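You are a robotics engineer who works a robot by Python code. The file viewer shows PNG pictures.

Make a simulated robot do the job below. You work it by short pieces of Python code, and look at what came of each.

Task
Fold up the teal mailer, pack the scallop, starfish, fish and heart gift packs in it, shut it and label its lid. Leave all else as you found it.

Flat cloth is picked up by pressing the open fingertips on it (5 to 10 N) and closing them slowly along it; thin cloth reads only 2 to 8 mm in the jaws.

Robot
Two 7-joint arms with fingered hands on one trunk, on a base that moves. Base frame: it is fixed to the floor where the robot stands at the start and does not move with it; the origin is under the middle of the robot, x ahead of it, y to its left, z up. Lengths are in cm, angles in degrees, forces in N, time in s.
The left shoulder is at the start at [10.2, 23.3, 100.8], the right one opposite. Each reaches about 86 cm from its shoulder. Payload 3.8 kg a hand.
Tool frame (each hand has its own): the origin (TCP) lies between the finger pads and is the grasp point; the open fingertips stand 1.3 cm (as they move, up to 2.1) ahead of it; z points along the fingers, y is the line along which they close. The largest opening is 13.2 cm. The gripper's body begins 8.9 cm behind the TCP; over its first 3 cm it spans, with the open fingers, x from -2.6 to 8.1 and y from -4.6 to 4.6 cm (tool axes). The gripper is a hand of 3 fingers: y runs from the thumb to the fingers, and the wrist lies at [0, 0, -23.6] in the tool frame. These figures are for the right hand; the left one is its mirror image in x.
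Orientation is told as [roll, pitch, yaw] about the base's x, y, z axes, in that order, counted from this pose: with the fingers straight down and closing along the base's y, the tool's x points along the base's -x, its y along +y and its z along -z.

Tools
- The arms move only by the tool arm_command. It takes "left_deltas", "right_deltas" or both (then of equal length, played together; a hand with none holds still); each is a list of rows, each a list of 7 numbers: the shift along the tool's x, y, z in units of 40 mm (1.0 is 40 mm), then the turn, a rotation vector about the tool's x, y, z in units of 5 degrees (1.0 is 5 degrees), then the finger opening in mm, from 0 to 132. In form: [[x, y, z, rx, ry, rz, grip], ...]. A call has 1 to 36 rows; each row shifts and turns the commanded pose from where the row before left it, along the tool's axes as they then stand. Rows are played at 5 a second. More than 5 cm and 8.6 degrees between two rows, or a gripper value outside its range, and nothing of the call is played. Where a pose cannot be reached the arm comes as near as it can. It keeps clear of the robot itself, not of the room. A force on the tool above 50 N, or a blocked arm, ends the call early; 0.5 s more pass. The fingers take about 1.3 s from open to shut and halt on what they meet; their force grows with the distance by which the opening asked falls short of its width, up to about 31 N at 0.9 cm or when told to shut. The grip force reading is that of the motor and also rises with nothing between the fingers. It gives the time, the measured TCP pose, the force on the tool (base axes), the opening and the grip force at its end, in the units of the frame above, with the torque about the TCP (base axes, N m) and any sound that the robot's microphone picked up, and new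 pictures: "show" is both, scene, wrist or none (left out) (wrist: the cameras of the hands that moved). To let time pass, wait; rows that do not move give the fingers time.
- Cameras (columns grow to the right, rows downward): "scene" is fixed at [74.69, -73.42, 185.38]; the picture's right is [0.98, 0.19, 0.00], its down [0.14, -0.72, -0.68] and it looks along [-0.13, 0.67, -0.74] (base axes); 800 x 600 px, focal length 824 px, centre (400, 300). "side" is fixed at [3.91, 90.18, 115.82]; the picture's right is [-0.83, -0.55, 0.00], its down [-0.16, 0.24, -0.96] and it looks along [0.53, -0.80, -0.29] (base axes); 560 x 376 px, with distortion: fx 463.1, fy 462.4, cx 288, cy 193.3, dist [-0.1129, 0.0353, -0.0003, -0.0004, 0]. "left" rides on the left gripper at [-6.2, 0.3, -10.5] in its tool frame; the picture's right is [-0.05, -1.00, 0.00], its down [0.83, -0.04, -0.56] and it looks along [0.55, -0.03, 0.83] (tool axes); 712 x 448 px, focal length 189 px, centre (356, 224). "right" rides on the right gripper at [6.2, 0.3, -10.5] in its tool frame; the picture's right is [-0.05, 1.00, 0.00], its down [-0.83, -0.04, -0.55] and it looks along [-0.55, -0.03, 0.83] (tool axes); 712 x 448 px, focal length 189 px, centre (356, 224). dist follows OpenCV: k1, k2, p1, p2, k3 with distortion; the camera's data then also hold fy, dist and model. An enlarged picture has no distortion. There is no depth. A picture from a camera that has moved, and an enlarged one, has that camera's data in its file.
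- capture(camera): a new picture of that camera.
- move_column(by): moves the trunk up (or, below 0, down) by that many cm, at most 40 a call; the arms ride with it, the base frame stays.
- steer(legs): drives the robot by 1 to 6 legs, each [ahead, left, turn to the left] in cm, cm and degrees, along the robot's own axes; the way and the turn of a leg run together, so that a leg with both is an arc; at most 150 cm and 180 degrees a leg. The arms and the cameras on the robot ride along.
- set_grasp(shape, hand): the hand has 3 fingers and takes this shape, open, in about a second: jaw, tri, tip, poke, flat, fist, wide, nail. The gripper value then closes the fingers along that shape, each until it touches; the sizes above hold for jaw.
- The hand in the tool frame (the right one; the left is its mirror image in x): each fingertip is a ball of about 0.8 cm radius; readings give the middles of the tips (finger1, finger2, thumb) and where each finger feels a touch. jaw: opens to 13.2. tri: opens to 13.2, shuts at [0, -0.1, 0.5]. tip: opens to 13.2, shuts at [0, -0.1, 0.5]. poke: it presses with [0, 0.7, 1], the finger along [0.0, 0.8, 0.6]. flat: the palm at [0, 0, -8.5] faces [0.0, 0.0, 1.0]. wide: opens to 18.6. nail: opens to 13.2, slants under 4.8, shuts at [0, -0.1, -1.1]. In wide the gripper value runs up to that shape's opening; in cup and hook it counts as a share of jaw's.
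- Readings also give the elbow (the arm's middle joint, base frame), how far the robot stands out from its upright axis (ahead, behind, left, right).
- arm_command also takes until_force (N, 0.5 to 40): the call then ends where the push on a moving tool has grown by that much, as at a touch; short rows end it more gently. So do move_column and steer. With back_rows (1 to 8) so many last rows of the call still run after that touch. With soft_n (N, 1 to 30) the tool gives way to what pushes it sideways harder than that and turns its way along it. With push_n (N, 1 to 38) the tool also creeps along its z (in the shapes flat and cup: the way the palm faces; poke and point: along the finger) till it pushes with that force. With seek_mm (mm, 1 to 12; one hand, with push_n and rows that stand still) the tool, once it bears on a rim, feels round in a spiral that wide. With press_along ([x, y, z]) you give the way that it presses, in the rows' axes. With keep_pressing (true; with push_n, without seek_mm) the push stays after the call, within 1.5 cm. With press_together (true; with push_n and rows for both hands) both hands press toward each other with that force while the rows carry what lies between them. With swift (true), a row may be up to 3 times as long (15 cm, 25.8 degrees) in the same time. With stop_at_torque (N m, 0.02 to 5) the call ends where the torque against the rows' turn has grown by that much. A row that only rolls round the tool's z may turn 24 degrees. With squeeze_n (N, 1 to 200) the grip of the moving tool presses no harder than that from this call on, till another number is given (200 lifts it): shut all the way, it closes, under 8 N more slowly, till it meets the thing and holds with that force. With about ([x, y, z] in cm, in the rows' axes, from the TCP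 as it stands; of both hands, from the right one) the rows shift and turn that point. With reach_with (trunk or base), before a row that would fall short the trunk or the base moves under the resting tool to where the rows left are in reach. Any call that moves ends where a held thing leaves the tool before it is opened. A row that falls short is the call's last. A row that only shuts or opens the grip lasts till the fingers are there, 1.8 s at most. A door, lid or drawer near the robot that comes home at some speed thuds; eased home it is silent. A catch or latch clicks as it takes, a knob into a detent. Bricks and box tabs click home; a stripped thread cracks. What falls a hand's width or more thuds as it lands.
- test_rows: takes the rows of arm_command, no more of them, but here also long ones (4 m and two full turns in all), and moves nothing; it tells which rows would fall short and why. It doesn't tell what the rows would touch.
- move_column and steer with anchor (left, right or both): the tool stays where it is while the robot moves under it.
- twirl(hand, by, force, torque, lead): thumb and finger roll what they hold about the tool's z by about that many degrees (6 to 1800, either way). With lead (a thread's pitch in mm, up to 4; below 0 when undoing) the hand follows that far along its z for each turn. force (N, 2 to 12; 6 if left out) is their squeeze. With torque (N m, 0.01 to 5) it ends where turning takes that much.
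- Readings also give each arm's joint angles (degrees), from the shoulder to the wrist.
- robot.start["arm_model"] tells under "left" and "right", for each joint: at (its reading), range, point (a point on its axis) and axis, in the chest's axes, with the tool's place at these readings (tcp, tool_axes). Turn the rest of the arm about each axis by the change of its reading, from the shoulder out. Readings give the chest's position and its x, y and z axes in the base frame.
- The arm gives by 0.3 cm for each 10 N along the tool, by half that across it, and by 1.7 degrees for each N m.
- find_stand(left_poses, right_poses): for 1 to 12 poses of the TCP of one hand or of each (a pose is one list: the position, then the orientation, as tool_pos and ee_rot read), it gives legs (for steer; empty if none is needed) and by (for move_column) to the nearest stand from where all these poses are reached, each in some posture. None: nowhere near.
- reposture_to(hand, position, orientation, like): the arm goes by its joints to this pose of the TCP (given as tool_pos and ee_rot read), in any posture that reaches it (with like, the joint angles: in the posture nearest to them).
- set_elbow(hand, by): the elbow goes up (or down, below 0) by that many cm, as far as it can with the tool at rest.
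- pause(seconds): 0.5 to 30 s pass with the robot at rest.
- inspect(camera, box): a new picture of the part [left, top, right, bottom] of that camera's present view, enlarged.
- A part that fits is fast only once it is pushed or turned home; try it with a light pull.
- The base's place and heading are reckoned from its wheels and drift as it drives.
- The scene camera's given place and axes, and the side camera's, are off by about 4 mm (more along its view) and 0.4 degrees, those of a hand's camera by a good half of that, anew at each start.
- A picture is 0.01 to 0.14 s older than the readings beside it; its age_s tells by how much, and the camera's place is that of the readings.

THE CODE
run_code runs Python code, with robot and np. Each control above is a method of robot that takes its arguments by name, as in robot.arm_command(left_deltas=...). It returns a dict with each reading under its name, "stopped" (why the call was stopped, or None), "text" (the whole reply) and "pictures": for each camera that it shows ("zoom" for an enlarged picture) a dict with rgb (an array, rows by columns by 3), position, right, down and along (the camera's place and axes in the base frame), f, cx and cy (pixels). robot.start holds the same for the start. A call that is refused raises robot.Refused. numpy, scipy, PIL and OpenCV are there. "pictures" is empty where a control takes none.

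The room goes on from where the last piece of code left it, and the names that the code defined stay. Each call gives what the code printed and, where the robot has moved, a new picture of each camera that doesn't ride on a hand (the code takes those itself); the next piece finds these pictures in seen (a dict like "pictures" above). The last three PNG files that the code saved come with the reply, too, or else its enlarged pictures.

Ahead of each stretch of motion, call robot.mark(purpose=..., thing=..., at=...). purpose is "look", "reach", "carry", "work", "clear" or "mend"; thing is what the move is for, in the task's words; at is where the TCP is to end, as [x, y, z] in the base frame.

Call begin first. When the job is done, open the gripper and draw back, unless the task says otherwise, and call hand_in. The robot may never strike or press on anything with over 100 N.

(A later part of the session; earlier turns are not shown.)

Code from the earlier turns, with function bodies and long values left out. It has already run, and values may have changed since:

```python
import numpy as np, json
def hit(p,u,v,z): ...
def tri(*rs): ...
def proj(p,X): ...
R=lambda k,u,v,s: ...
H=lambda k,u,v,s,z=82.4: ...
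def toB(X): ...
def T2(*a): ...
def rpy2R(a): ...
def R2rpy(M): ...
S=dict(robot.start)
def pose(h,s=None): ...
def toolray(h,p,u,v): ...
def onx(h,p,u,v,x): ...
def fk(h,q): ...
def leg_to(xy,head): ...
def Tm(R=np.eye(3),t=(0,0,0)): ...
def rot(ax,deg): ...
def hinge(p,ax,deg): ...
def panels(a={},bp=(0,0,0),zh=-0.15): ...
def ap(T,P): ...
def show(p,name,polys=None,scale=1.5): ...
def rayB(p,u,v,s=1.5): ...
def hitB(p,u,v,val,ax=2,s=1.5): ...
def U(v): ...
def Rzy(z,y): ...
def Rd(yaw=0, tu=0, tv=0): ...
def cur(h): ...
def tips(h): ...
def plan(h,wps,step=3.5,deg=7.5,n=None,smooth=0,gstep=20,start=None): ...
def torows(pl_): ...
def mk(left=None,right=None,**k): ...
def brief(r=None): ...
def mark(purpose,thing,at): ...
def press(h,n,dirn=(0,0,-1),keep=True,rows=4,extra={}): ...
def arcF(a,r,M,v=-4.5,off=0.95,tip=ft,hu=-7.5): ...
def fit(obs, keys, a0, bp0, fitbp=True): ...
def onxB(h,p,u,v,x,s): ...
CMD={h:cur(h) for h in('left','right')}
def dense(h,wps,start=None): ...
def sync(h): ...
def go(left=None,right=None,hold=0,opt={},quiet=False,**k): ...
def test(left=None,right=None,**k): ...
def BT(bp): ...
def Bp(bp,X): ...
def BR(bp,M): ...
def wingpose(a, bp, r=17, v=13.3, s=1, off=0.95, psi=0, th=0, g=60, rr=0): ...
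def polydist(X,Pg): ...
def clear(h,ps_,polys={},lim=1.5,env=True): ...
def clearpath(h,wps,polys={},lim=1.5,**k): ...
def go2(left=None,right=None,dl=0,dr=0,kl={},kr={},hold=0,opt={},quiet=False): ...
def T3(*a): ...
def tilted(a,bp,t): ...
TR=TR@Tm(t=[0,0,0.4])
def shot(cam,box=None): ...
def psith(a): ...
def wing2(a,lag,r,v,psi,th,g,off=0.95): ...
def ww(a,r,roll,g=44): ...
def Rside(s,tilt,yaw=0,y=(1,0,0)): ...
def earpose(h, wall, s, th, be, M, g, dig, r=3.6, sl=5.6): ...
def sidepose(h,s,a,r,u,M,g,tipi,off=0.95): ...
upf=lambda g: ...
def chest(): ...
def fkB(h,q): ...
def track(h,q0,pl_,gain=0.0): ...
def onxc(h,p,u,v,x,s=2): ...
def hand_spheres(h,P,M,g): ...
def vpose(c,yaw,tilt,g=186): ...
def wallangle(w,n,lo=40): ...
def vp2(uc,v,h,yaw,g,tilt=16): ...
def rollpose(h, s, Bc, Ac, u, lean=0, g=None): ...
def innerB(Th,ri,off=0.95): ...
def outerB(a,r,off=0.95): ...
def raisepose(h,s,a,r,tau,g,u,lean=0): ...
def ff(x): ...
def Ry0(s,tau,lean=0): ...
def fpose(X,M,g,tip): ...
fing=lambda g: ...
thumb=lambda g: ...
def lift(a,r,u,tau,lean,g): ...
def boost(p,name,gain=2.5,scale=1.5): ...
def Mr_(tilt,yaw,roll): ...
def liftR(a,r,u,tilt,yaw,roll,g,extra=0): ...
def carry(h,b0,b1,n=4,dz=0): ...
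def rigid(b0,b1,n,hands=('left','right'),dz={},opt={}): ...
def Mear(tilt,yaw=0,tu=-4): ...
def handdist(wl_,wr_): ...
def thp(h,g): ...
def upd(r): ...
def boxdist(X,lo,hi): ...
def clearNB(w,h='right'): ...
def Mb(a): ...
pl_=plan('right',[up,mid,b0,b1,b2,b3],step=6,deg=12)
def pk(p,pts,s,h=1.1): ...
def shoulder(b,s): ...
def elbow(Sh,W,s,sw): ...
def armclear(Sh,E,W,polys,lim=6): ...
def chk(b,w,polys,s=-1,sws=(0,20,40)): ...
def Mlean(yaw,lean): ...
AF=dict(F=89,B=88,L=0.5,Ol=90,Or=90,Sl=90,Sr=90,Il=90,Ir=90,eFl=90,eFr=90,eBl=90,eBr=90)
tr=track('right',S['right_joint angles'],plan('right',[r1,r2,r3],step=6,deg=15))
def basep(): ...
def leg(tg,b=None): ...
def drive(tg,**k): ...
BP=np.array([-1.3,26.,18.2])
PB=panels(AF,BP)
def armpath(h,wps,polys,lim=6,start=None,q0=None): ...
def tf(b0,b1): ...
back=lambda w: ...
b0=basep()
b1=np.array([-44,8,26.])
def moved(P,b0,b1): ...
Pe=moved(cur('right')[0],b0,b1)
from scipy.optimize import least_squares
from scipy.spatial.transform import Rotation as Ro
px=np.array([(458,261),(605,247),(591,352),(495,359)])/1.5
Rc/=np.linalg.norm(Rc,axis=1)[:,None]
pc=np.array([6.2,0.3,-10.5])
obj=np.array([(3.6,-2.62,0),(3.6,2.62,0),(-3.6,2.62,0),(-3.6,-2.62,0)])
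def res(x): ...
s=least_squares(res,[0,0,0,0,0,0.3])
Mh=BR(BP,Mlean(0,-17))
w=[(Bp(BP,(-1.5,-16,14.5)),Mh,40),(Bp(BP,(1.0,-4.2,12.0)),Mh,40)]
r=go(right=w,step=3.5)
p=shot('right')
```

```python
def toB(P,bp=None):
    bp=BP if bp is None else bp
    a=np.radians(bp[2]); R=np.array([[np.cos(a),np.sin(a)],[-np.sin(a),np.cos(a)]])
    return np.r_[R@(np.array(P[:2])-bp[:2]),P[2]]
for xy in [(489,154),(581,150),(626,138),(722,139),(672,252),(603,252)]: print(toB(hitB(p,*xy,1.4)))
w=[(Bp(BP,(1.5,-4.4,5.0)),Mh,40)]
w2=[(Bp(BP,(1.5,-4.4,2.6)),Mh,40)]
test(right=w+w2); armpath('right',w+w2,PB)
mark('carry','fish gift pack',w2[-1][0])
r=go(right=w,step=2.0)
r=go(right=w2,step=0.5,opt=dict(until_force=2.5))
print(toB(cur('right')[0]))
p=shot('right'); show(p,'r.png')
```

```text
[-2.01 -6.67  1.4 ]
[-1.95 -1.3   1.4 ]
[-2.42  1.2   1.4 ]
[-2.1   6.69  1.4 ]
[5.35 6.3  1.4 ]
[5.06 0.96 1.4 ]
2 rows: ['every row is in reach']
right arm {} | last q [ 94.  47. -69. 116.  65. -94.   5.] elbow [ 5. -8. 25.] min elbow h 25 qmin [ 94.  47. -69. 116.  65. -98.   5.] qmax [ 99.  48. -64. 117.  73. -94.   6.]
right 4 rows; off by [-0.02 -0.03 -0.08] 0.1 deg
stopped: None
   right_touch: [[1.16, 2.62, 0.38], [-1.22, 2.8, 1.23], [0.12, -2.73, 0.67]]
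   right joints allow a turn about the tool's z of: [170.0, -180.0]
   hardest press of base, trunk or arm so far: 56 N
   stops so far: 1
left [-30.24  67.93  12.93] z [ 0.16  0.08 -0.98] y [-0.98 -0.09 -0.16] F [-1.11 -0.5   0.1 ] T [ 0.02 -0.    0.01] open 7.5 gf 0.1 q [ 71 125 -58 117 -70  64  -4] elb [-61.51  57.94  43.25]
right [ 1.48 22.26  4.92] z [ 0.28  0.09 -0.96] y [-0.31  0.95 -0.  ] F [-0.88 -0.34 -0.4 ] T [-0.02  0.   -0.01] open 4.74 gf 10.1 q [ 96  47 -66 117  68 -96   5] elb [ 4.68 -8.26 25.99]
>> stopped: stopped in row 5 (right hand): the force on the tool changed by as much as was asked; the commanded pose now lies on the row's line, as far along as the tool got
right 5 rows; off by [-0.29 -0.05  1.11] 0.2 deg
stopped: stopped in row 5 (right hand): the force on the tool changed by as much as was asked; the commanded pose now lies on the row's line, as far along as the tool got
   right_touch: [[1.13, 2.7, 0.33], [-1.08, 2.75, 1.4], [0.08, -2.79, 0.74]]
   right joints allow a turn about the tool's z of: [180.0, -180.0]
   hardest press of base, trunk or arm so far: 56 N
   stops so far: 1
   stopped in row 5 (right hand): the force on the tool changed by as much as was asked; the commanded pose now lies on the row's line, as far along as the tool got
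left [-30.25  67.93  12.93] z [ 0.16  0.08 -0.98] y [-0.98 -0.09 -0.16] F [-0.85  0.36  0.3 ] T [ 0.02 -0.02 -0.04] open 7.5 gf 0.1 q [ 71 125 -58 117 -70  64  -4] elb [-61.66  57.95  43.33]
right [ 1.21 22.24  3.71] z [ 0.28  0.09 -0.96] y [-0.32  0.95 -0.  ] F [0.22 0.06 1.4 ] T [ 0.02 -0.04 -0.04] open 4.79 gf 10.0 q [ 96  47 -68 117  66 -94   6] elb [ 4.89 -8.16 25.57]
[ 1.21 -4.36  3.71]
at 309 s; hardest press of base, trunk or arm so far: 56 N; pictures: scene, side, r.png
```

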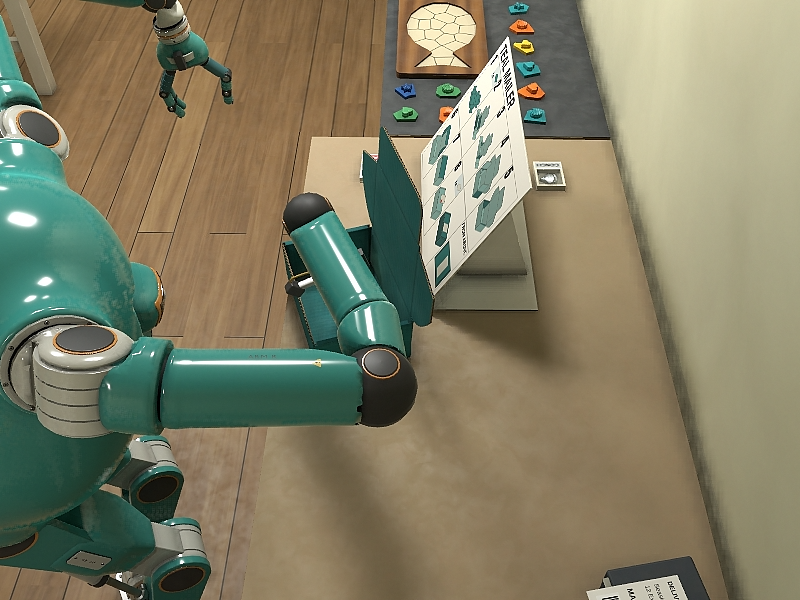

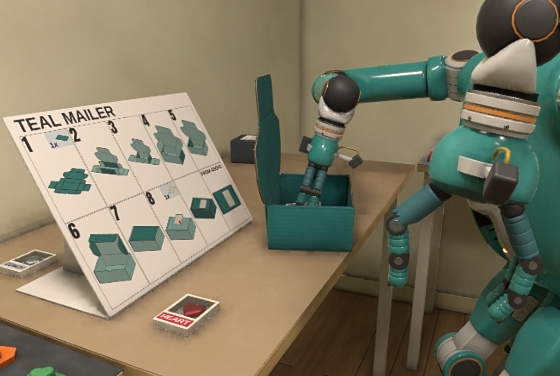

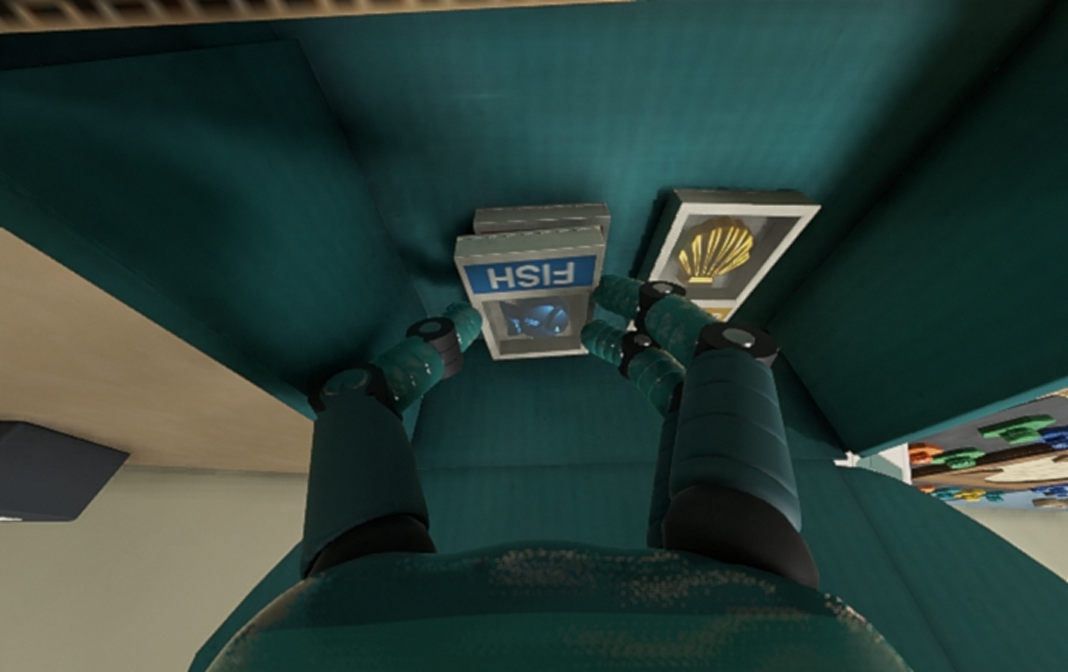

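```python
Pc=CMD['right'][0]
wa=[(Pc+np.array([0,0,-0.1]),Mh,61)]
wb=[(Bp(BP,(1.0,-4.2,12.0)),Mh,61),(Bp(BP,(-3,-24,17)),BR(BP,Mlean(-25,-10)),61)]
test(right=wa+wb); armpath('right',wa+wb,PB); clearpath('right',wa+wb,PB,lim=2)
mark('clear','fish gift pack',wb[-1][0])
r=go(right=wa,hold=1,quiet=True)
print(r['right_opening'],r['right_ft_force'])
r=go(right=wb,step=3)
p=shot('right'); show(p,'r.png')
```

```text
6 rows: ['every row is in reach']
right arm {} | last q [  95.   84.  -48.  130.   98. -102.   12.] elbow [  0. -27.  35.] min elbow h 27 qmin [  95.   48.  -66.  117.   70. -103.    6.] qmax [103.  84. -48. 130.  98. -97.  13.]
right {'base': (1.8, 'f1tip', '1/21'), 'eFr': (0.6, 'thm', '1/21'), 'eBr': (0.5, 'thm', '1/21'), 'Or': (0.2, 'thp', '1/21'), 'Ir': (-0.2, 'thp', '1/21')}
6.04 [0.1, 1.1, -1.1]
right 10 rows; off by [ 0.16 -0.08 -0.23] 0.3 deg
stopped: None
   right joints allow a turn about the tool's z of: [160.0, -180.0]
   hardest press of base, trunk or arm so far: 56 N
   stops so far: 1
left [-30.25  67.94  12.92] z [ 0.16  0.08 -0.98] y [-0.98 -0.09 -0.16] F [-0.04 -0.2  -0.7 ] T [-0.01 -0.01  0.02] open 7.5 gf 0.0 q [ 71 125 -58 117 -70  64  -4] elb [-61.66  57.95  43.33]
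right [ 3.51  2.18 16.77] z [ 0.17 -0.02 -0.99] y [0.12 0.99 0.  ] F [-0.25 -0.26 -0.4 ] T [ 0.03 -0.01  0.02] open 6.13 gf 0.0 q [ 97  86 -51 130  98 -99  12] elb [ -0.34 -26.93  35.21]
at 313 s; hardest press of base, trunk or arm so far: 56 N; pictures: scene, side, r.png
```

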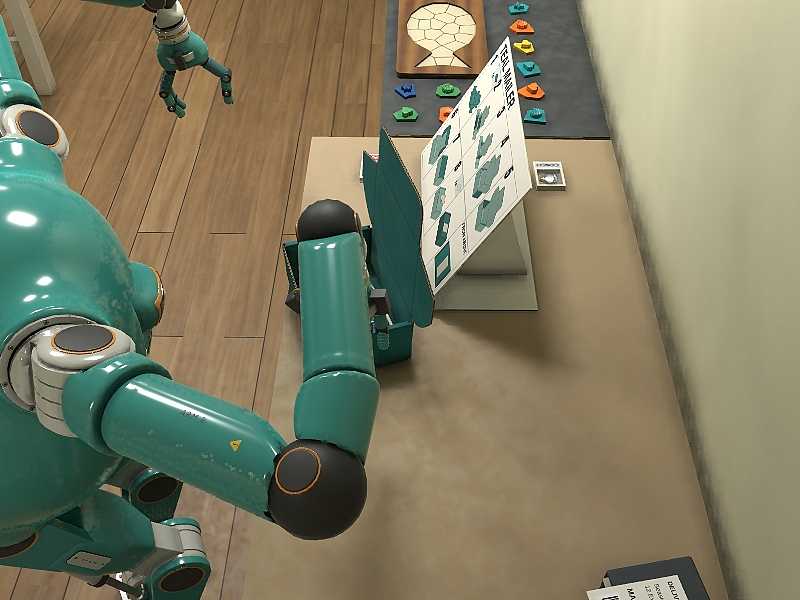

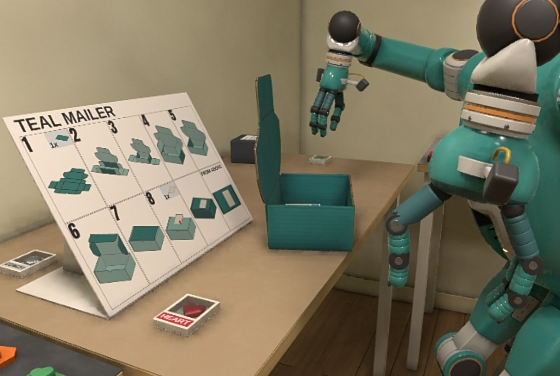

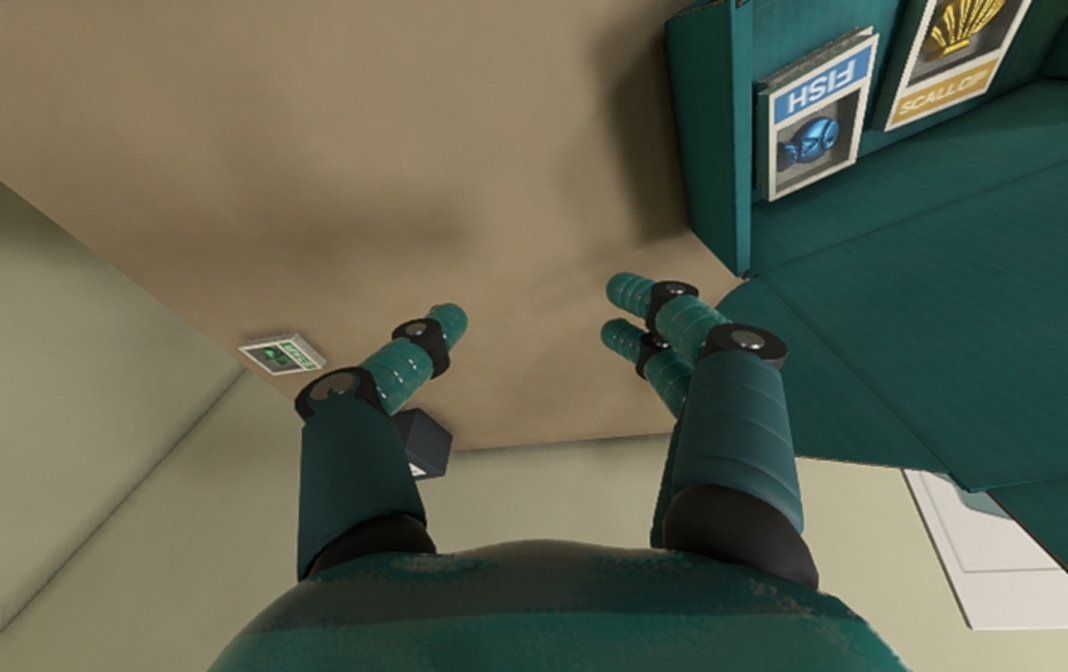

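```python
HE=np.array([2.5,64.1,0])
Mp=Rd(88); Mq=BR(BP,Rd(180,-2,-1))
h1=(HE+[-1.5,0.3,6.5],Mp,76); h2=(HE+[0,0,1.5],Mp,74)
h3=(HE+[-1,-1,6],Mp,40); h4=(Bp(BP,(-2,17,14.5)),BR(BP,Rd(140)),40); h5=(Bp(BP,(0.8,3.8,12)),Mq,40); h6=(Bp(BP,(1.3,3.6,3.0)),Mq,40)
W=[h1,h2,h3,h4,h5,h6]
for k in (1,2,4,6): test(left=W[:k])
armpath('left',W,PB); clearpath('left',W,PB,lim=3)
```

```text
6 rows: ['every row is in reach']
7 rows: ['every row is in reach']
14 rows: ['every row is in reach']
19 rows: ['every row is in reach']
left arm {'T': (3.3, 27, '23/23'), 'L': (4.1, 27, '23/23')} | last q [  95.   35.  -62.   95. -103.   98.  161.] elbow [-22.  51.  23.] min elbow h 23 qmin [  70.   35.  -62.   48. -103.   70.  -10.] qmax [102. 116. -48. 114. -74. 108. 162.]
left {'table': (0.9, 'f1tip', '25/61'), 'Il': (1.2, 'thp', '61/61'), 'eBl': (1.3, 'thp', '61/61'), 'Ol': (1.5, 'thp', '61/61'), 'L': (2.6, 'conn', '61/61'), 'eFl': (2.1, 'thp', '61/61'), 'base': (1.5, 'f1tip', '61/61')}
at 313 s; hardest press of base, trunk or arm so far: 56 N; pictures: scene, side
```

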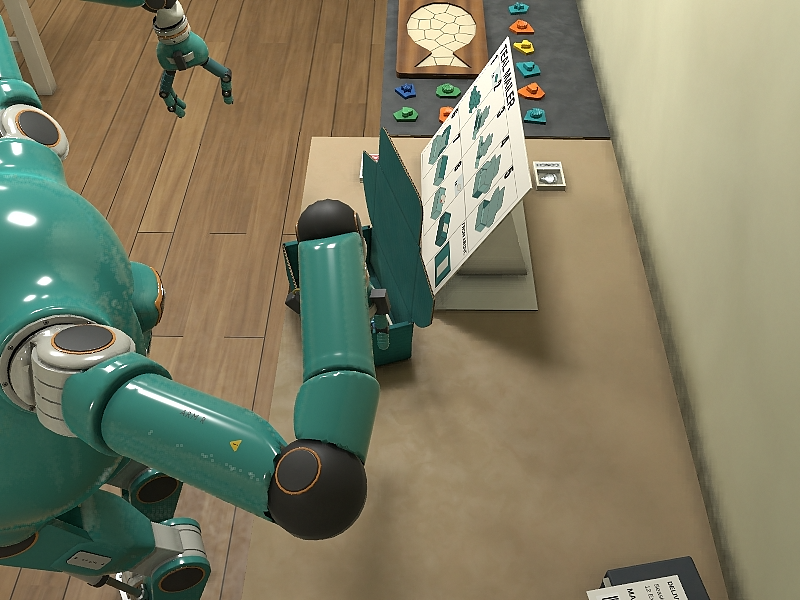

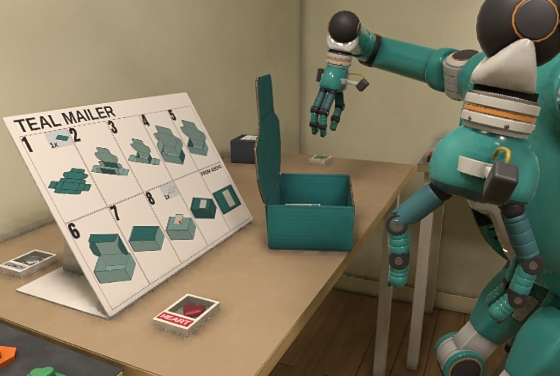

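```python
H0=np.array([7.85,0,8.04]); vv=np.array([0,1.,0])
def lidax(be):
    b=np.radians(be); return np.array([-np.cos(b),0,np.sin(b)]),np.array([-np.sin(b),0,-np.cos(b)])
def wingpose(sg,be,th,g,s=10.8,r=4.0,psi=35,lead=0,back=0,thumb_in=True,bp=None,off=0):
    bp=BP if bp is None else bp
    es,er=lidax(be); t=np.radians(th)
    wv=sg*vv*np.cos(t)+er*np.sin(t); n=-sg*vv*np.sin(t)+er*np.cos(t)
    X=H0+s*es+sg*10.5*vv+r*wv+off*n
    ps=np.radians(psi); b=es*np.cos(ps)+wv*np.sin(ps)
    l=np.radians(lead); b2=b*np.cos(l)+n*np.sin(l); n2=n*np.cos(l)-b*np.sin(l)
    z=-b2; y=-n2 if thumb_in else n2
    M=np.c_[np.cross(y,z),y,z]
    return (Bp(bp,X+back*b2),BR(bp,M),g)
def flappose(be,ph,g,d=5.3,lead=0,back=0,v=0,thumb_in=True,bp=None,off=0):
    bp=BP if bp is None else bp
    es,er=lidax(be); t=np.radians(ph)
    wv=es*np.cos(t)+er*np.sin(t); n=-es*np.sin(t)+er*np.cos(t)
    X=H0+14.5*es+d*wv+v*vv+off*n
    l=np.radians(lead); b2=wv*np.cos(l)+n*np.sin(l); n2=n*np.cos(l)-wv*np.sin(l)
    z=-b2; y=-n2 if thumb_in else n2
    M=np.c_[np.cross(y,z),y,z]
    return (Bp(bp,X+back*b2),BR(bp,M),g)
def asif(ws,bnew):
    b0=basep(); out=[]
    for P,M,g in ws:
        out.append((moved(P,np.array(bnew),b0),BR((0,0,b0[2]-bnew[2]),M),g))
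    return out
def wingseq(sg,ti):
    return [wingpose(sg,93,0,50,lead=15,back=6,thumb_in=ti),wingpose(sg,93,0,50,lead=15,thumb_in=ti)]+[wingpose(sg,93,t,0,lead=15-0.3*t,thumb_in=ti) for t in (25,50,75,98)]+[wingpose(sg,b,96,0,lead=-14,thumb_in=ti) for b in (75,55,37)]
for du in (-54,-60):
    bn=np.r_[Bp(BP,(du,0,0))[:2],18.2]
    for h,sg in (('right',-1),('left',1)):
        for ti in (True,False):
            ws=asif(wingseq(sg,ti),bn)
            print(du,h,'thumb in' if ti else 'fingers in',end=' ')
            try: test(**{h:ws},step=12,deg=25)
            except Exception as e: print('ERR',e)
            armpath(h,ws,{})
```

```text
-54 right thumb in 11 rows: ['every row is in reach']
right arm {} | last q [ 79.  57. -91. 138. -35. -93. 197.] elbow [  3. -17.  19.] min elbow h 19 qmin [ 79.  57. -91.  84. -35. -98.  15.] qmax [106.  83. -49. 142. 109. -68. 197.]
-54 right fingers in 13 rows: ['every row is in reach']
right arm {} | last q [ 73.  56. -84. 138. -36. -90.  12.] elbow [  2. -18.  17.] min elbow h 17 qmin [  73.   56.  -84.   83.  -36.  -97. -134.] qmax [101.  85. -42. 142. 105. -73.  12.]
-54 left thumb in 14 rows: ['left hand would fall short: row 14 (row 14: joint 5 at its end (1 is at the shoulder); short by 4.7 cm and 24.0 degrees; another posture of the arm reaches the last pose; with reach_with the robot looks for a place from which the rows are in reach)']
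left arm {} | last q [  76.   58.  -87.  138. -216.   91.   15.] elbow [-35.  60.  19.] min elbow h 19 qmin [  73.   58.  -87.   83. -216.   60. -136.] qmax [104. 124. -45. 143. -72.  91.  15.]
-54 left fingers in 11 rows: ['left hand would fall short: row 11 (row 11: joint 5, 7 at its end (1 is at the shoulder); short by 5.0 cm and 25.0 degrees; another posture of the arm reaches the last pose; with reach_with the robot looks for a place from which the rows are in reach)']
left arm {} | last q [  75.   58.  -87.  138. -216.   91.  195.] elbow [-36.  60.  18.] min elbow h 18 qmin [  72.   58.  -87.   83. -216.   69.    2.] qmax [103. 120. -43. 143. -68.  91. 195.]
-60 right thumb in 11 rows: ['every row is in reach']
right arm {} | last q [ 78.  57. -83. 128. -30. -81. 198.] elbow [  3. -17.  20.] min elbow h 20 qmin [ 78.  55. -83.  63. -30. -98.  14.] qmax [107.  82. -50. 132. 106. -70. 198.]
-60 right fingers in 13 rows: ['every row is in reach']
right arm {} | last q [ 72.  56. -76. 128. -31. -79.  13.] elbow [  2. -18.  17.] min elbow h 17 qmin [  72.   54.  -76.   63.  -31.  -97. -145.] qmax [103.  84. -44. 132. 102. -74.  13.]
-60 left thumb in 14 rows: ['left hand would fall short: row 14 (row 14: joint 5 at its end (1 is at the shoulder); short by 4.5 cm and 23.0 degrees; another posture of the arm reaches the last pose; with reach_with the robot looks for a place from which the rows are in reach)']
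left arm {} | last q [  74.   58.  -78.  128. -211.   79.   15.] elbow [-36.  60.  18.] min elbow h 18 qmin [  73.   55.  -78.   62. -211.   63. -146.] qmax [104. 123. -45. 132. -72.  84.  15.]
-60 left fingers in 12 rows: ['left hand would fall short: row 12 (row 12: joint 5, 7 at its end (1 is at the shoulder); short by 4.6 cm and 24.0 degrees; another posture of the arm reaches the last pose; with reach_with the robot looks for a place from which the rows are in reach)']
left arm {} | last q [  74.   58.  -79.  128. -211.   79.  195.] elbow [-36.  60.  18.] min elbow h 18 qmin [  72.   55.  -79.   62. -211.   70.    2.] qmax [104. 119. -44. 132. -69.  87. 195.]
at 313 s; hardest press of base, trunk or arm so far: 56 N; pictures: scene, side
```

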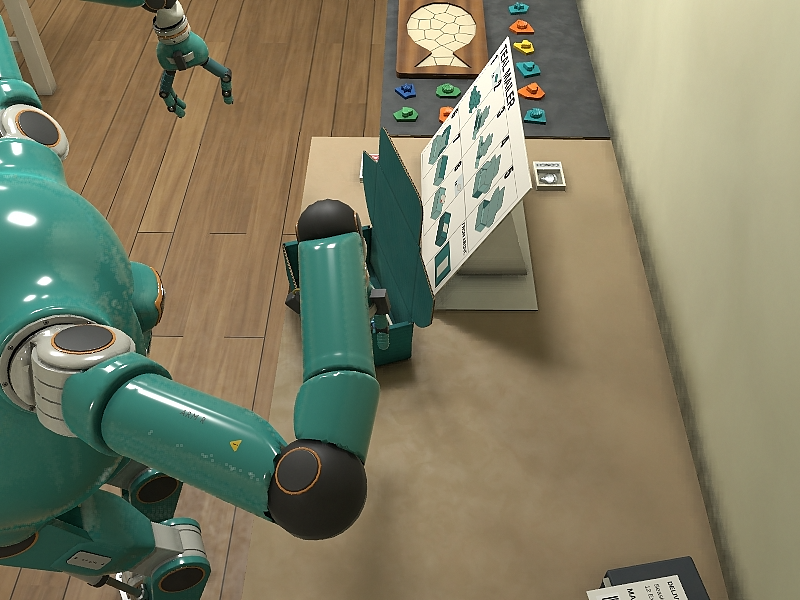

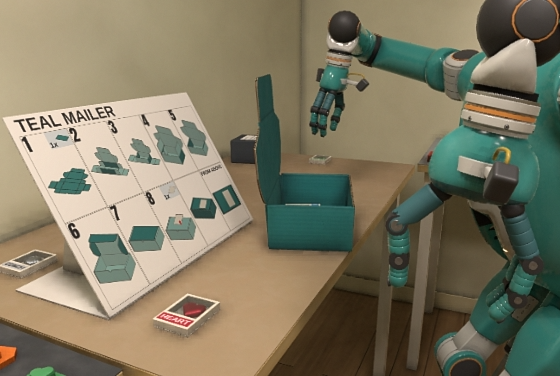

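```python
am=robot.start['arm_model']
for h in ('left','right'):
    m=am[h]
    js=m['joints'] if isinstance(m,dict) and 'joints' in m else m
    try: print(h,[(j['at'],j['range']) for j in js])
    except Exception as e: print(h,m)
for du in (-58,):
    bn=np.r_[Bp(BP,(du,0,0))[:2],18.2]
    for h,sg in (('right',-1),):
        ws=asif(wingseq(sg,True),bn)
        rows=None
        t=test(**{h:ws},step=12,deg=25)
        print(t)
```

```text
left {'at': [126.26, 54.15, -49.23, 106.93, -69.16, 115.16, -1.71], 'range': [[-66.0, 170.0], [-23.0, 147.0], [-147.0, 147.0], [2.0, 144.0], [-164.0, 164.0], [-115.0, 115.0], [-172.0, 172.0]], 'point': [[2.0, 17.39, 0.0], [3.64, 23.33, 3.1], [9.88, 27.54, 9.19], [24.36, 34.95, 25.1], [24.21, 26.86, 30.94], [20.05, 8.55, 38.49], [23.0, 8.55, 33.85]], 'axis': [[0.0, -0.9553, -0.2955], [-0.5914, -0.2383, 0.7704], [-0.6443, -0.4348, -0.6291], [0.7645, -0.3866, -0.5158], [0.2057, 0.9047, -0.3731], [0.8429, 0.0299, 0.5372], [-0.5374, 0.0001, 0.8433]], 'slides': [False, False, False, False, False, False, False], 'tcp': [32.75, 8.55, 18.56], 'tool_axes': [[-0.8433, -0.0001, -0.5374], [0.0, 1.0, -0.0001], [0.5374, -0.0001, -0.8433]]}
right {'at': [129.7, 81.67, -49.04, 117.52, 125.19, -115.17, -12.89], 'range': [[-66.0, 170.0], [-23.0, 147.0], [-147.0, 147.0], [2.0, 144.0], [-164.0, 164.0], [-115.0, 115.0], [-172.0, 172.0]], 'point': [[2.0, -17.39, 0.0], [3.57, -23.3, 3.19], [6.78, -30.86, 8.32], [14.57, -46.74, 22.64], [15.02, -39.58, 29.56], [13.81, -21.71, 39.0], [16.78, -21.72, 34.37]], 'axis': [[0.0, -0.9553, 0.2955], [0.6387, -0.2274, -0.7351], [0.3315, -0.7808, 0.5296], [-0.9375, -0.2097, 0.2776], [-0.0594, 0.8827, 0.4662], [0.8204, -0.2229, 0.5265], [0.54, -0.0009, -0.8417]], 'slides': [False, False, False, False, False, False, False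], 'tcp': [26.58, -21.73, 19.1], 'tool_axes': [[-0.8417, -0.0003, -0.54], [0.0002, 1.0, -0.0009], [0.54, -0.0009, -0.8417]]}
11 rows: ['every row is in reach']
None
at 313 s; hardest press of base, trunk or arm so far: 56 N; pictures: scene, side
```

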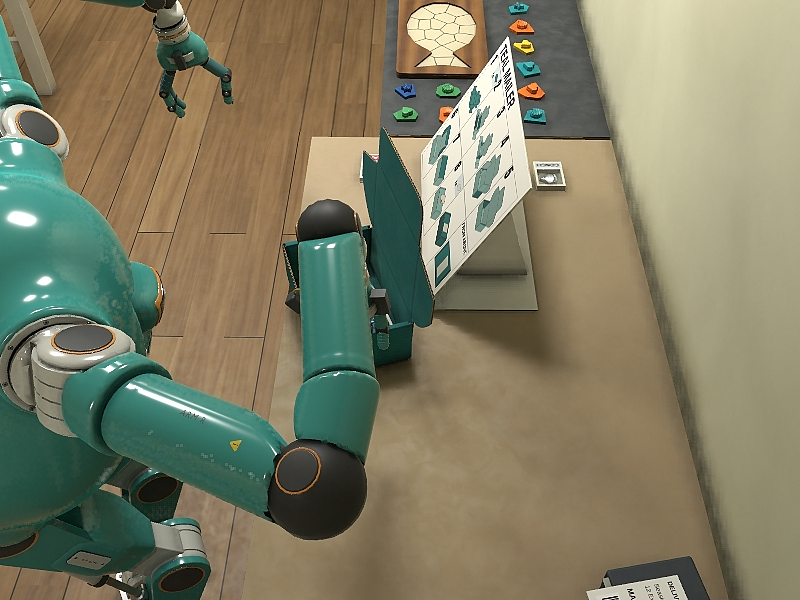

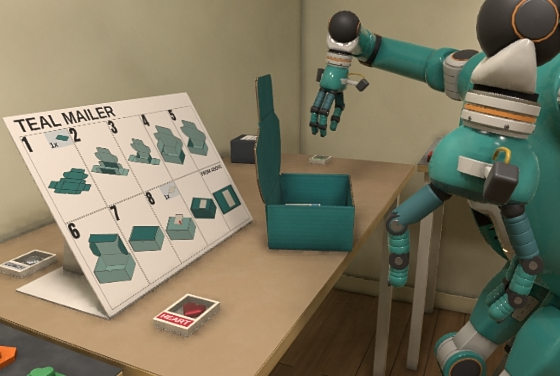

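```python
q0=np.array(S['left_joint angles'],float)
Mp=Rd(268)
tgt=(np.array([-10,65.5,11.]),Mp,76)
qg=q0.copy(); qg[4]+=180; qg[5]*=-1
# converge at the present place with the flipped wrist, then track to the target
st=(cur('left')[0],cur('left')[1]@np.diag([-1,-1,1.]),75)
pl_=plan('left',[tgt],start=st)
tr=track('left',qg,pl_); print(type(tr),len(tr)); print(tr[-1])
qt=np.array(tr[-1][0])
for a in np.linspace(0,1,11):
    q=q0+(qt-q0)*a; p_,m_,pts=fkB('left',q)
    print(round(a,1),p_.round(1),m_[:,2].round(2),np.array(pts)[3].round(0)); clear('left',[(p_,m_,76)],PB,lim=8)
```

```text
Traceback (most recent call last):
  File "code149", line 7, in <module>
    pl_=plan('left',[tgt],start=st)
  File "code18", line 21, in plan
    Ps,Ms,gs=dense(h,wps,start); rr=Rot.from_matrix(np.array(Ms))
             ~~~~~^^^^^^^^^^^^^
  File "code32", line 5, in dense
    P,M=start or CMD[h]; Ps=[P];Ms=[M];gs=[G[h]]
    ^^^
ValueError: too many values to unpack (expected 2)
at 313 s; hardest press of base, trunk or arm so far: 56 N; pictures: none, as the robot has not moved
```

```python
pl_=plan('left',[tgt],start=st[:2])
tr=track('left',qg,pl_); print(type(tr),len(tr)); print(tr[-1])
qt=np.array(tr[-1][0])
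for a in np.linspace(0,1,11):
    q=q0+(qt-q0)*a; p_,m_,pts=fkB('left',q)
    print(round(a,1),p_.round(1),m_[:,2].round(2),np.array(pts)[3].round(0),end=' '); clear('left',[(p_,m_,76)],PB,lim=8)
```

```text
<class 'list'> 6
(array([ 87.37,  74.7 , -50.34,  82.48,  88.97, -99.44,   0.33]), array([-39.47,  63.74,  29.8 ]))
0.0 [-30.2  68.   12.9] [ 0.16  0.07 -0.98] [-62.  58.  43.] Traceback (most recent call last):
  File "code150", line 6, in <module>
    print(round(a,1),p_.round(1),m_[:,2].round(2),np.array(pts)[3].round(0),end=' '); clear('left',[(p_,m_,76)],PB,lim=8)
                                                                                      ~~~~~^^^^^^^^^^^^^^^^^^^^^^^^^^^^^^
  File "code33", line 30, in clear
    X,r,nm=hand_spheres(h,*ps_); out={}
           ~~~~~~~~~~~~^^^^^^^^
TypeError: hand_spheres() missing 2 required positional arguments: 'M' and 'g'
at 313 s; hardest press of base, trunk or arm so far: 56 N; pictures: none, as the robot has not moved
```

```python
for a in np.linspace(0,1,11):
    q=q0+(qt-q0)*a; p_,m_,pts=fkB('left',q)
    print(round(a,1),p_.round(1),m_[:,2].round(2),np.array(pts)[3].round(0),clear('left',(p_,m_,76),PB,lim=10))
print(TR, pose('left'))
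P_=ap(TR,tgt[0][None])[0] if True else None
print(P_, R2rpy(TR[:3,:3]@tgt[1]))
print(ap(TR,cur('left')[0][None])[0], R2rpy(TR[:3,:3]@cur('left')[1]), S['left_tool_pos'],S['left_ee_rot'])
```

```text
0.0 [-30.2  68.   12.9] [ 0.16  0.07 -0.98] [-62.  58.  43.] {}
0.1 [-19.6  64.3  15.9] [ 0.52 -0.12 -0.85] [-60.  60.  42.] {}
0.2 [-10.9  63.2  22. ] [ 0.79 -0.19 -0.58] [-58.  61.  40.] {}
0.3 [-4.8 65.6 28.8] [ 0.95 -0.11 -0.28] [-57.  62.  38.] {}
0.4 [-1.5 70.7 33.6] [ 0.99  0.1  -0.07] [-54.  63.  37.] {}
0.5 [-0.5 76.8 34.7] [ 0.94  0.35 -0.02] [-52.  64.  35.] {}
0.6 [-0.9 81.6 31.6] [ 0.81  0.56 -0.15] [-50.  64.  34.] {}
0.7 [-2.1 83.1 25.4] [ 0.65  0.64 -0.4 ] [-47.  65.  33.] {}
0.8 [-4.  80.3 18.4] [ 0.47  0.55 -0.69] [-45.  65.  32.] {}
0.9 [-6.6 73.9 13. ] [ 0.25  0.31 -0.92] [-42.  64.  31.] {}
1.0 [-10.   65.5  11. ] [-0. -0. -1.] [-39.  64.  30.] {}
[[  0.98  -0.19   0.    54.78]
 [  0.19   0.98   0.   -10.34]
 [  0.     0.     1.    82.14]
 [  0.     0.     0.     1.  ]] (array([12.35, 50.74, 95.06]), array([[ 0.29, -0.95,  0.14],
       [-0.96, -0.28,  0.11],
       [-0.06, -0.16, -0.98]]))
[32.7  52.13 93.14] [  0.     0.   -81.21]
[12.35 50.74 95.06] [ -9.5  -3.5 106.8] [12.35, 50.74, 95.06] [-9.5, -3.5, 106.8]
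at 313 s; hardest press of base, trunk or arm so far: 56 N; pictures: none, as the robot has not moved
```

```python
tp=np.array([-11,66.5,11.5])
mark('reach','heart gift pack',HE+[0,0,1.5])
try:
    r=robot.reposture_to(hand='left',position=list(map(float,ap(TR,tp[None])[0])),orientation=list(map(float,R2rpy(TR[:3,:3]@Mp))),like=[float(x) for x in qt])
    upd(r); brief(r); sync('left'); print(r['text'][:400])
except robot.Refused as e: print('refused',e)
p=shot('left'); show(p,'l.png',PB)
```

```text
stopped: None
   hardest press of base, trunk or arm so far: 56 N
   stops so far: 1
left [-10.82  66.53  11.52] z [ 0.   -0.01 -1.  ] y [ 1.   -0.03  0.  ] F [ 0.25  0.26 -0.7 ] T [ 0.01 -0.02 -0.01] open 7.5 gf 0.0 q [ 88  76 -52  82  90 -99  -2] elb [-40.64  63.65  30.59]
right [ 3.41  2.32 16.73] z [ 0.17 -0.02 -0.99] y [0.12 0.99 0.  ] F [ 0.26 -0.25  0.  ] T [-0.01  0.    0.01] open 6.13 gf 0.0 q [ 98  86 -54 130  98 -98  12] elb [ -0.04 -26.92  36.14]
time: 317.3
left_tool_pos: [31.7, 52.99, 93.66]
left_ee_rot: [0.1, -0.4, -81.1]
left_ft_force: [0.2, 0.3, -0.7]
left_wrist_torque: [0.01, -0.02, -0.01]
left_opening: 7.5
left_finger_force: 0.0
left_shape: jaw
left_fingertips: [[-1.2, 4.57, 0.53], [1.26, 4.57, 0.47], [0.02, -4.73, 0.37]]
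left_joint angles: [87.5, 76.5, -51.7, 81.8, 90.3, -98.6, -1.6]
left_elbow: [2.95, 44.58, 112.73]
right_tool_pos
at 317 s; hardest press of base, trunk or arm so far: 56 N; pictures: scene, side, l.png
```

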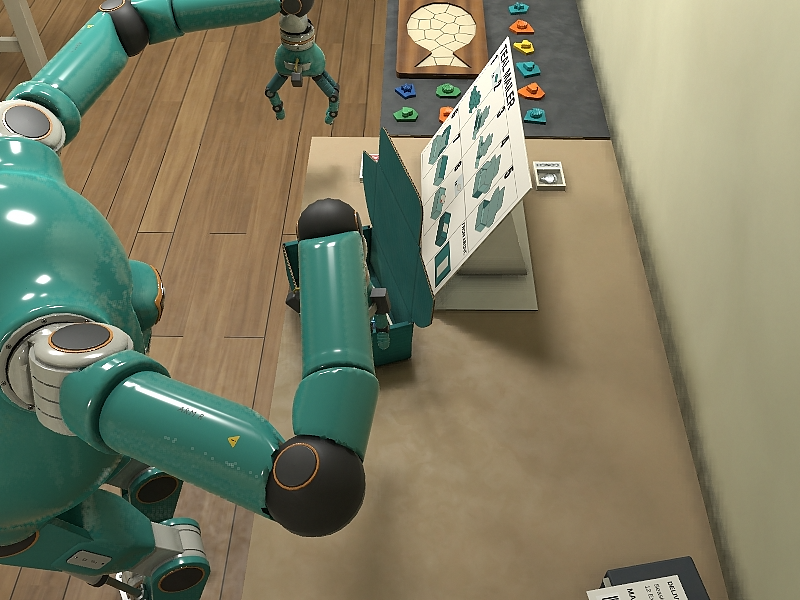

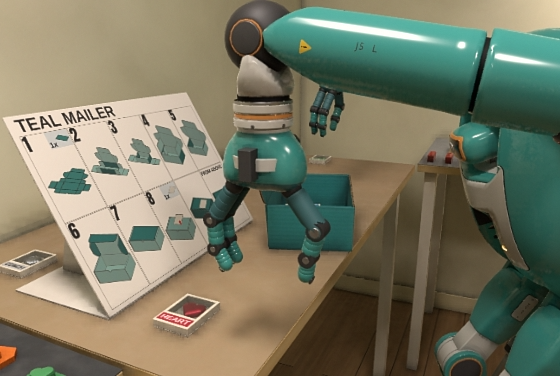

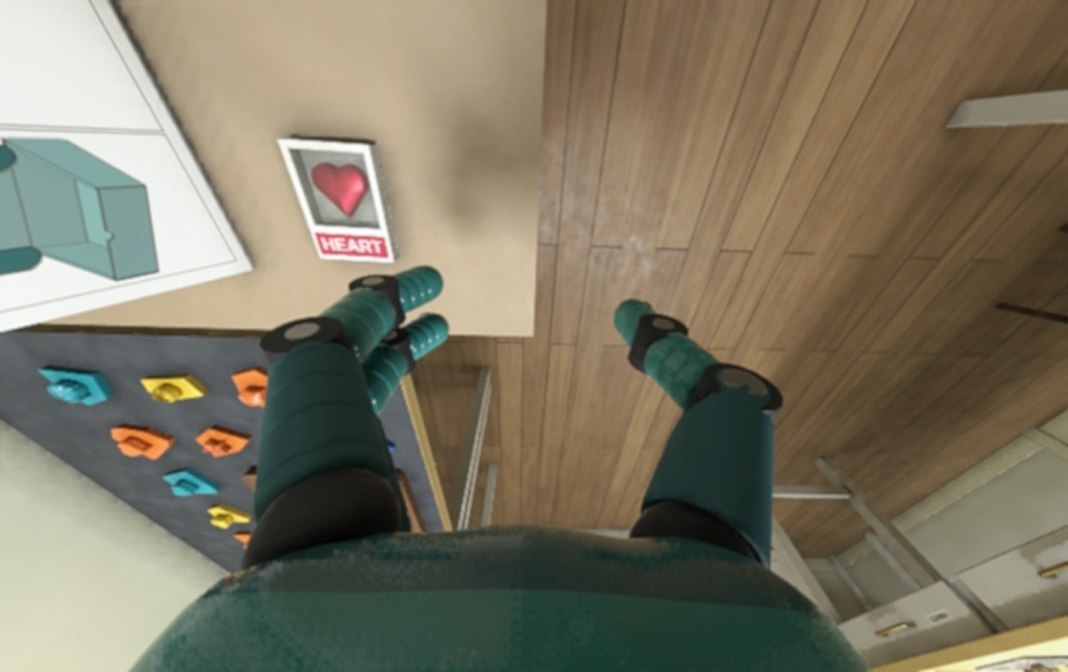

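```python
for hh in (1.1,1.4):
    C=np.array([hitB(p,x,y,hh) for x,y in [(278,141),(370,146),(394,262),(320,259)]])
    d=(C[0]-C[1])+(C[3]-C[2]); print(C.round(2).tolist(),C.mean(0),np.linalg.norm(d)/2,np.linalg.norm(C[1]-C[2]),np.degrees(np.arctan2(d[1],d[0])))
print('card corner',hitB(p,251,268,-0.1))
HE=np.r_[C.mean(0)[:2],0]
Mp=Rd(268.5); Mq=BR(BP,Rd(180,-2,-1))
h1=(HE+[-0.3,0.1,5.5],Mp,74); h2=(HE+[0,0,1.5],Mp,74)
h3=(HE+[-1,-1,6],Mp,40); h4=(Bp(BP,(-2,19,14.5)),BR(BP,Rd(205)),40); h5=(Bp(BP,(0.8,3.8,12)),Mq,40); h6=(Bp(BP,(1.3,3.6,3.0)),Mq,40)
W=[h1,h2,h3,h4,h5,h6]
for k in (2,6): test(left=W[:k])
armpath('left',W,PB); clearpath('left',W,PB,lim=3)
```

```text
[[4.68, 60.21, 1.1], [-0.82, 60.37, 1.1], [-0.44, 67.63, 1.1], [5.04, 67.49, 1.1]] [ 2.11 63.93  1.1 ] 5.49143687948483 7.273497731058895 -1.5566969886053243
[[4.46, 60.21, 1.4], [-0.97, 60.37, 1.4], [-0.59, 67.53, 1.4], [4.81, 67.39, 1.4]] [ 1.93 63.87  1.4 ] 5.412643233514135 7.169134261575938 -1.5566969886054316
card corner [11.79 68.74 -0.1 ]
4 rows: ['every row is in reach']
13 rows: ['every row is in reach']
left arm {'T': (3.3, 27, '18/18'), 'L': (4.1, 27, '18/18')} | last q [ 96.  35. -65.  95.  78. -96. -19.] elbow [-22.  51.  24.] min elbow h 24 qmin [  90.   35.  -65.   48.   78. -105.  -19.] qmax [103.  70. -52. 108.  94. -92.  -2.]
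left {'table': (0.8, 'f1tip', '12/48'), 'Dl': (1.6, 'f2p', '27/48'), 'Il': (1.2, 'thp', '48/48'), 'eBl': (1.3, 'thp', '48/48'), 'Ol': (1.5, 'thp', '48/48'), 'L': (2.6, 'conn', '48/48'), 'eFl': (2.1, 'thp', '48/48'), 'base': (1.5, 'f1tip', '48/48')}
at 317 s; hardest press of base, trunk or arm so far: 56 N; pictures: scene, side
```

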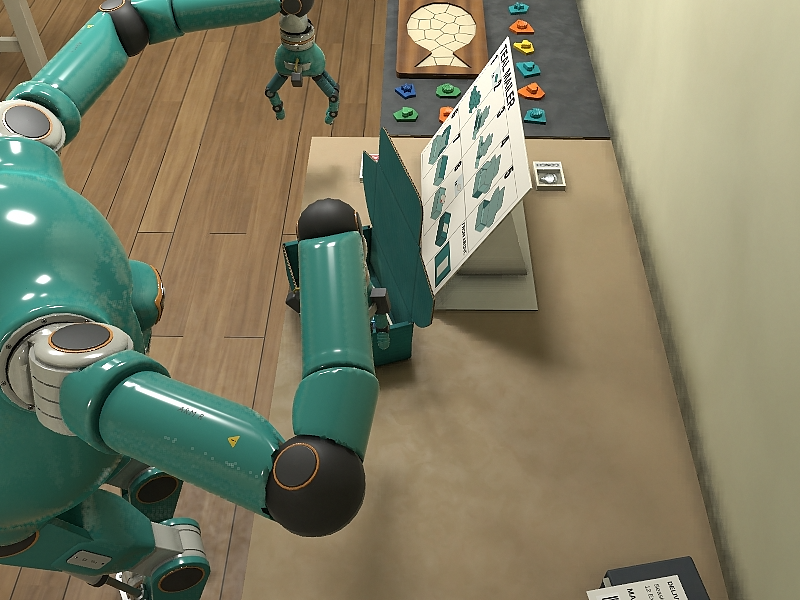

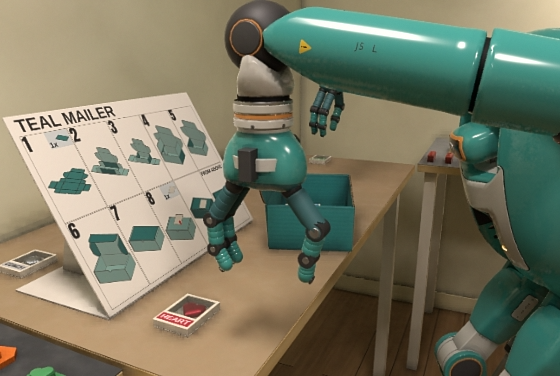

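```python
mark('reach','heart gift pack',h2[0])
r=go(left=[h1,(HE+[0,0,3.0],Mp,74)],step=3,quiet=True)
r=go(left=[h2],step=0.8,opt=dict(until_force=4))
print(tips('left'))
p=shot('left'); show(p,'l0.png')
P0=CMD['left'][0]+(np.array([0,0,0.08]) if r['stopped'] else 0)
r=go(left=[(P0,Mp,40)],hold=1,opt=dict(squeeze_n=10))
p=shot('left'); show(p,'l.png')
```

```text
left 2 rows; off by [-0.25 -0.01 -0.04] 0.4 deg
stopped: None
   left joints allow a turn about the tool's z of: [160.0, -180.0]
   hardest press of base, trunk or arm so far: 56 N
   stops so far: 1
left [ 1.68 63.86  1.46] z [ 0.    0.01 -1.  ] y [ 1.   -0.02  0.  ] F [ 0.22  0.06 -0.7 ] T [-0.01  0.01  0.01] open 7.43 gf 0.2 q [ 92  49 -57  49  78 -90  -9] elb [-27.63  57.1   25.53]
right [ 3.4   2.31 16.74] z [ 0.17 -0.02 -0.99] y [0.12 0.99 0.  ] F [-0.18  0.14 -0.5 ] T [ 0.06 -0.03 -0.01] open 6.13 gf 0.2 q [ 98  86 -54 130  98 -98  12] elb [ -0.04 -26.92  36.14]
[[ 6.22 62.56  0.93]
 [ 6.23 64.92  0.95]
 [-2.92 63.94  1.05]]
left 3 rows; off by [-0.23 -0.03 -0.04] 0.6 deg
stopped: None
   left_mean force: [0.02, -0.05, -0.16]
   left_touch: [[-1.05, 2.84, 0.44], [1.23, 2.84, 0.53], [-0.06, -2.76, 0.43]]
   right_mean force: [-0.1, 0.07, 0.06]
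   left joints allow a turn about the tool's z of: [160.0, -180.0]
   hardest press of base, trunk or arm so far: 56 N
   stops so far: 1
left [ 1.7  63.84  1.46] z [ 0.    0.01 -1.  ] y [ 1.   -0.02  0.  ] F [0.35 0.75 0.  ] T [ 0.02  0.02 -0.01] open 4.98 gf 10.2 q [ 92  49 -57  49  78 -90  -9] elb [-27.63  57.1   25.53]
right [ 3.41  2.32 16.74] z [ 0.17 -0.02 -0.99] y [0.12 0.99 0.  ] F [0.65 0.18 0.8 ] T [-0.03 -0.   -0.01] open 6.13 gf 0.1 q [ 98  86 -54 130  98 -98  12] elb [ -0.04 -26.92  36.14]
at 322 s; hardest press of base, trunk or arm so far: 56 N; pictures: scene, side, l0.png, l.png
```

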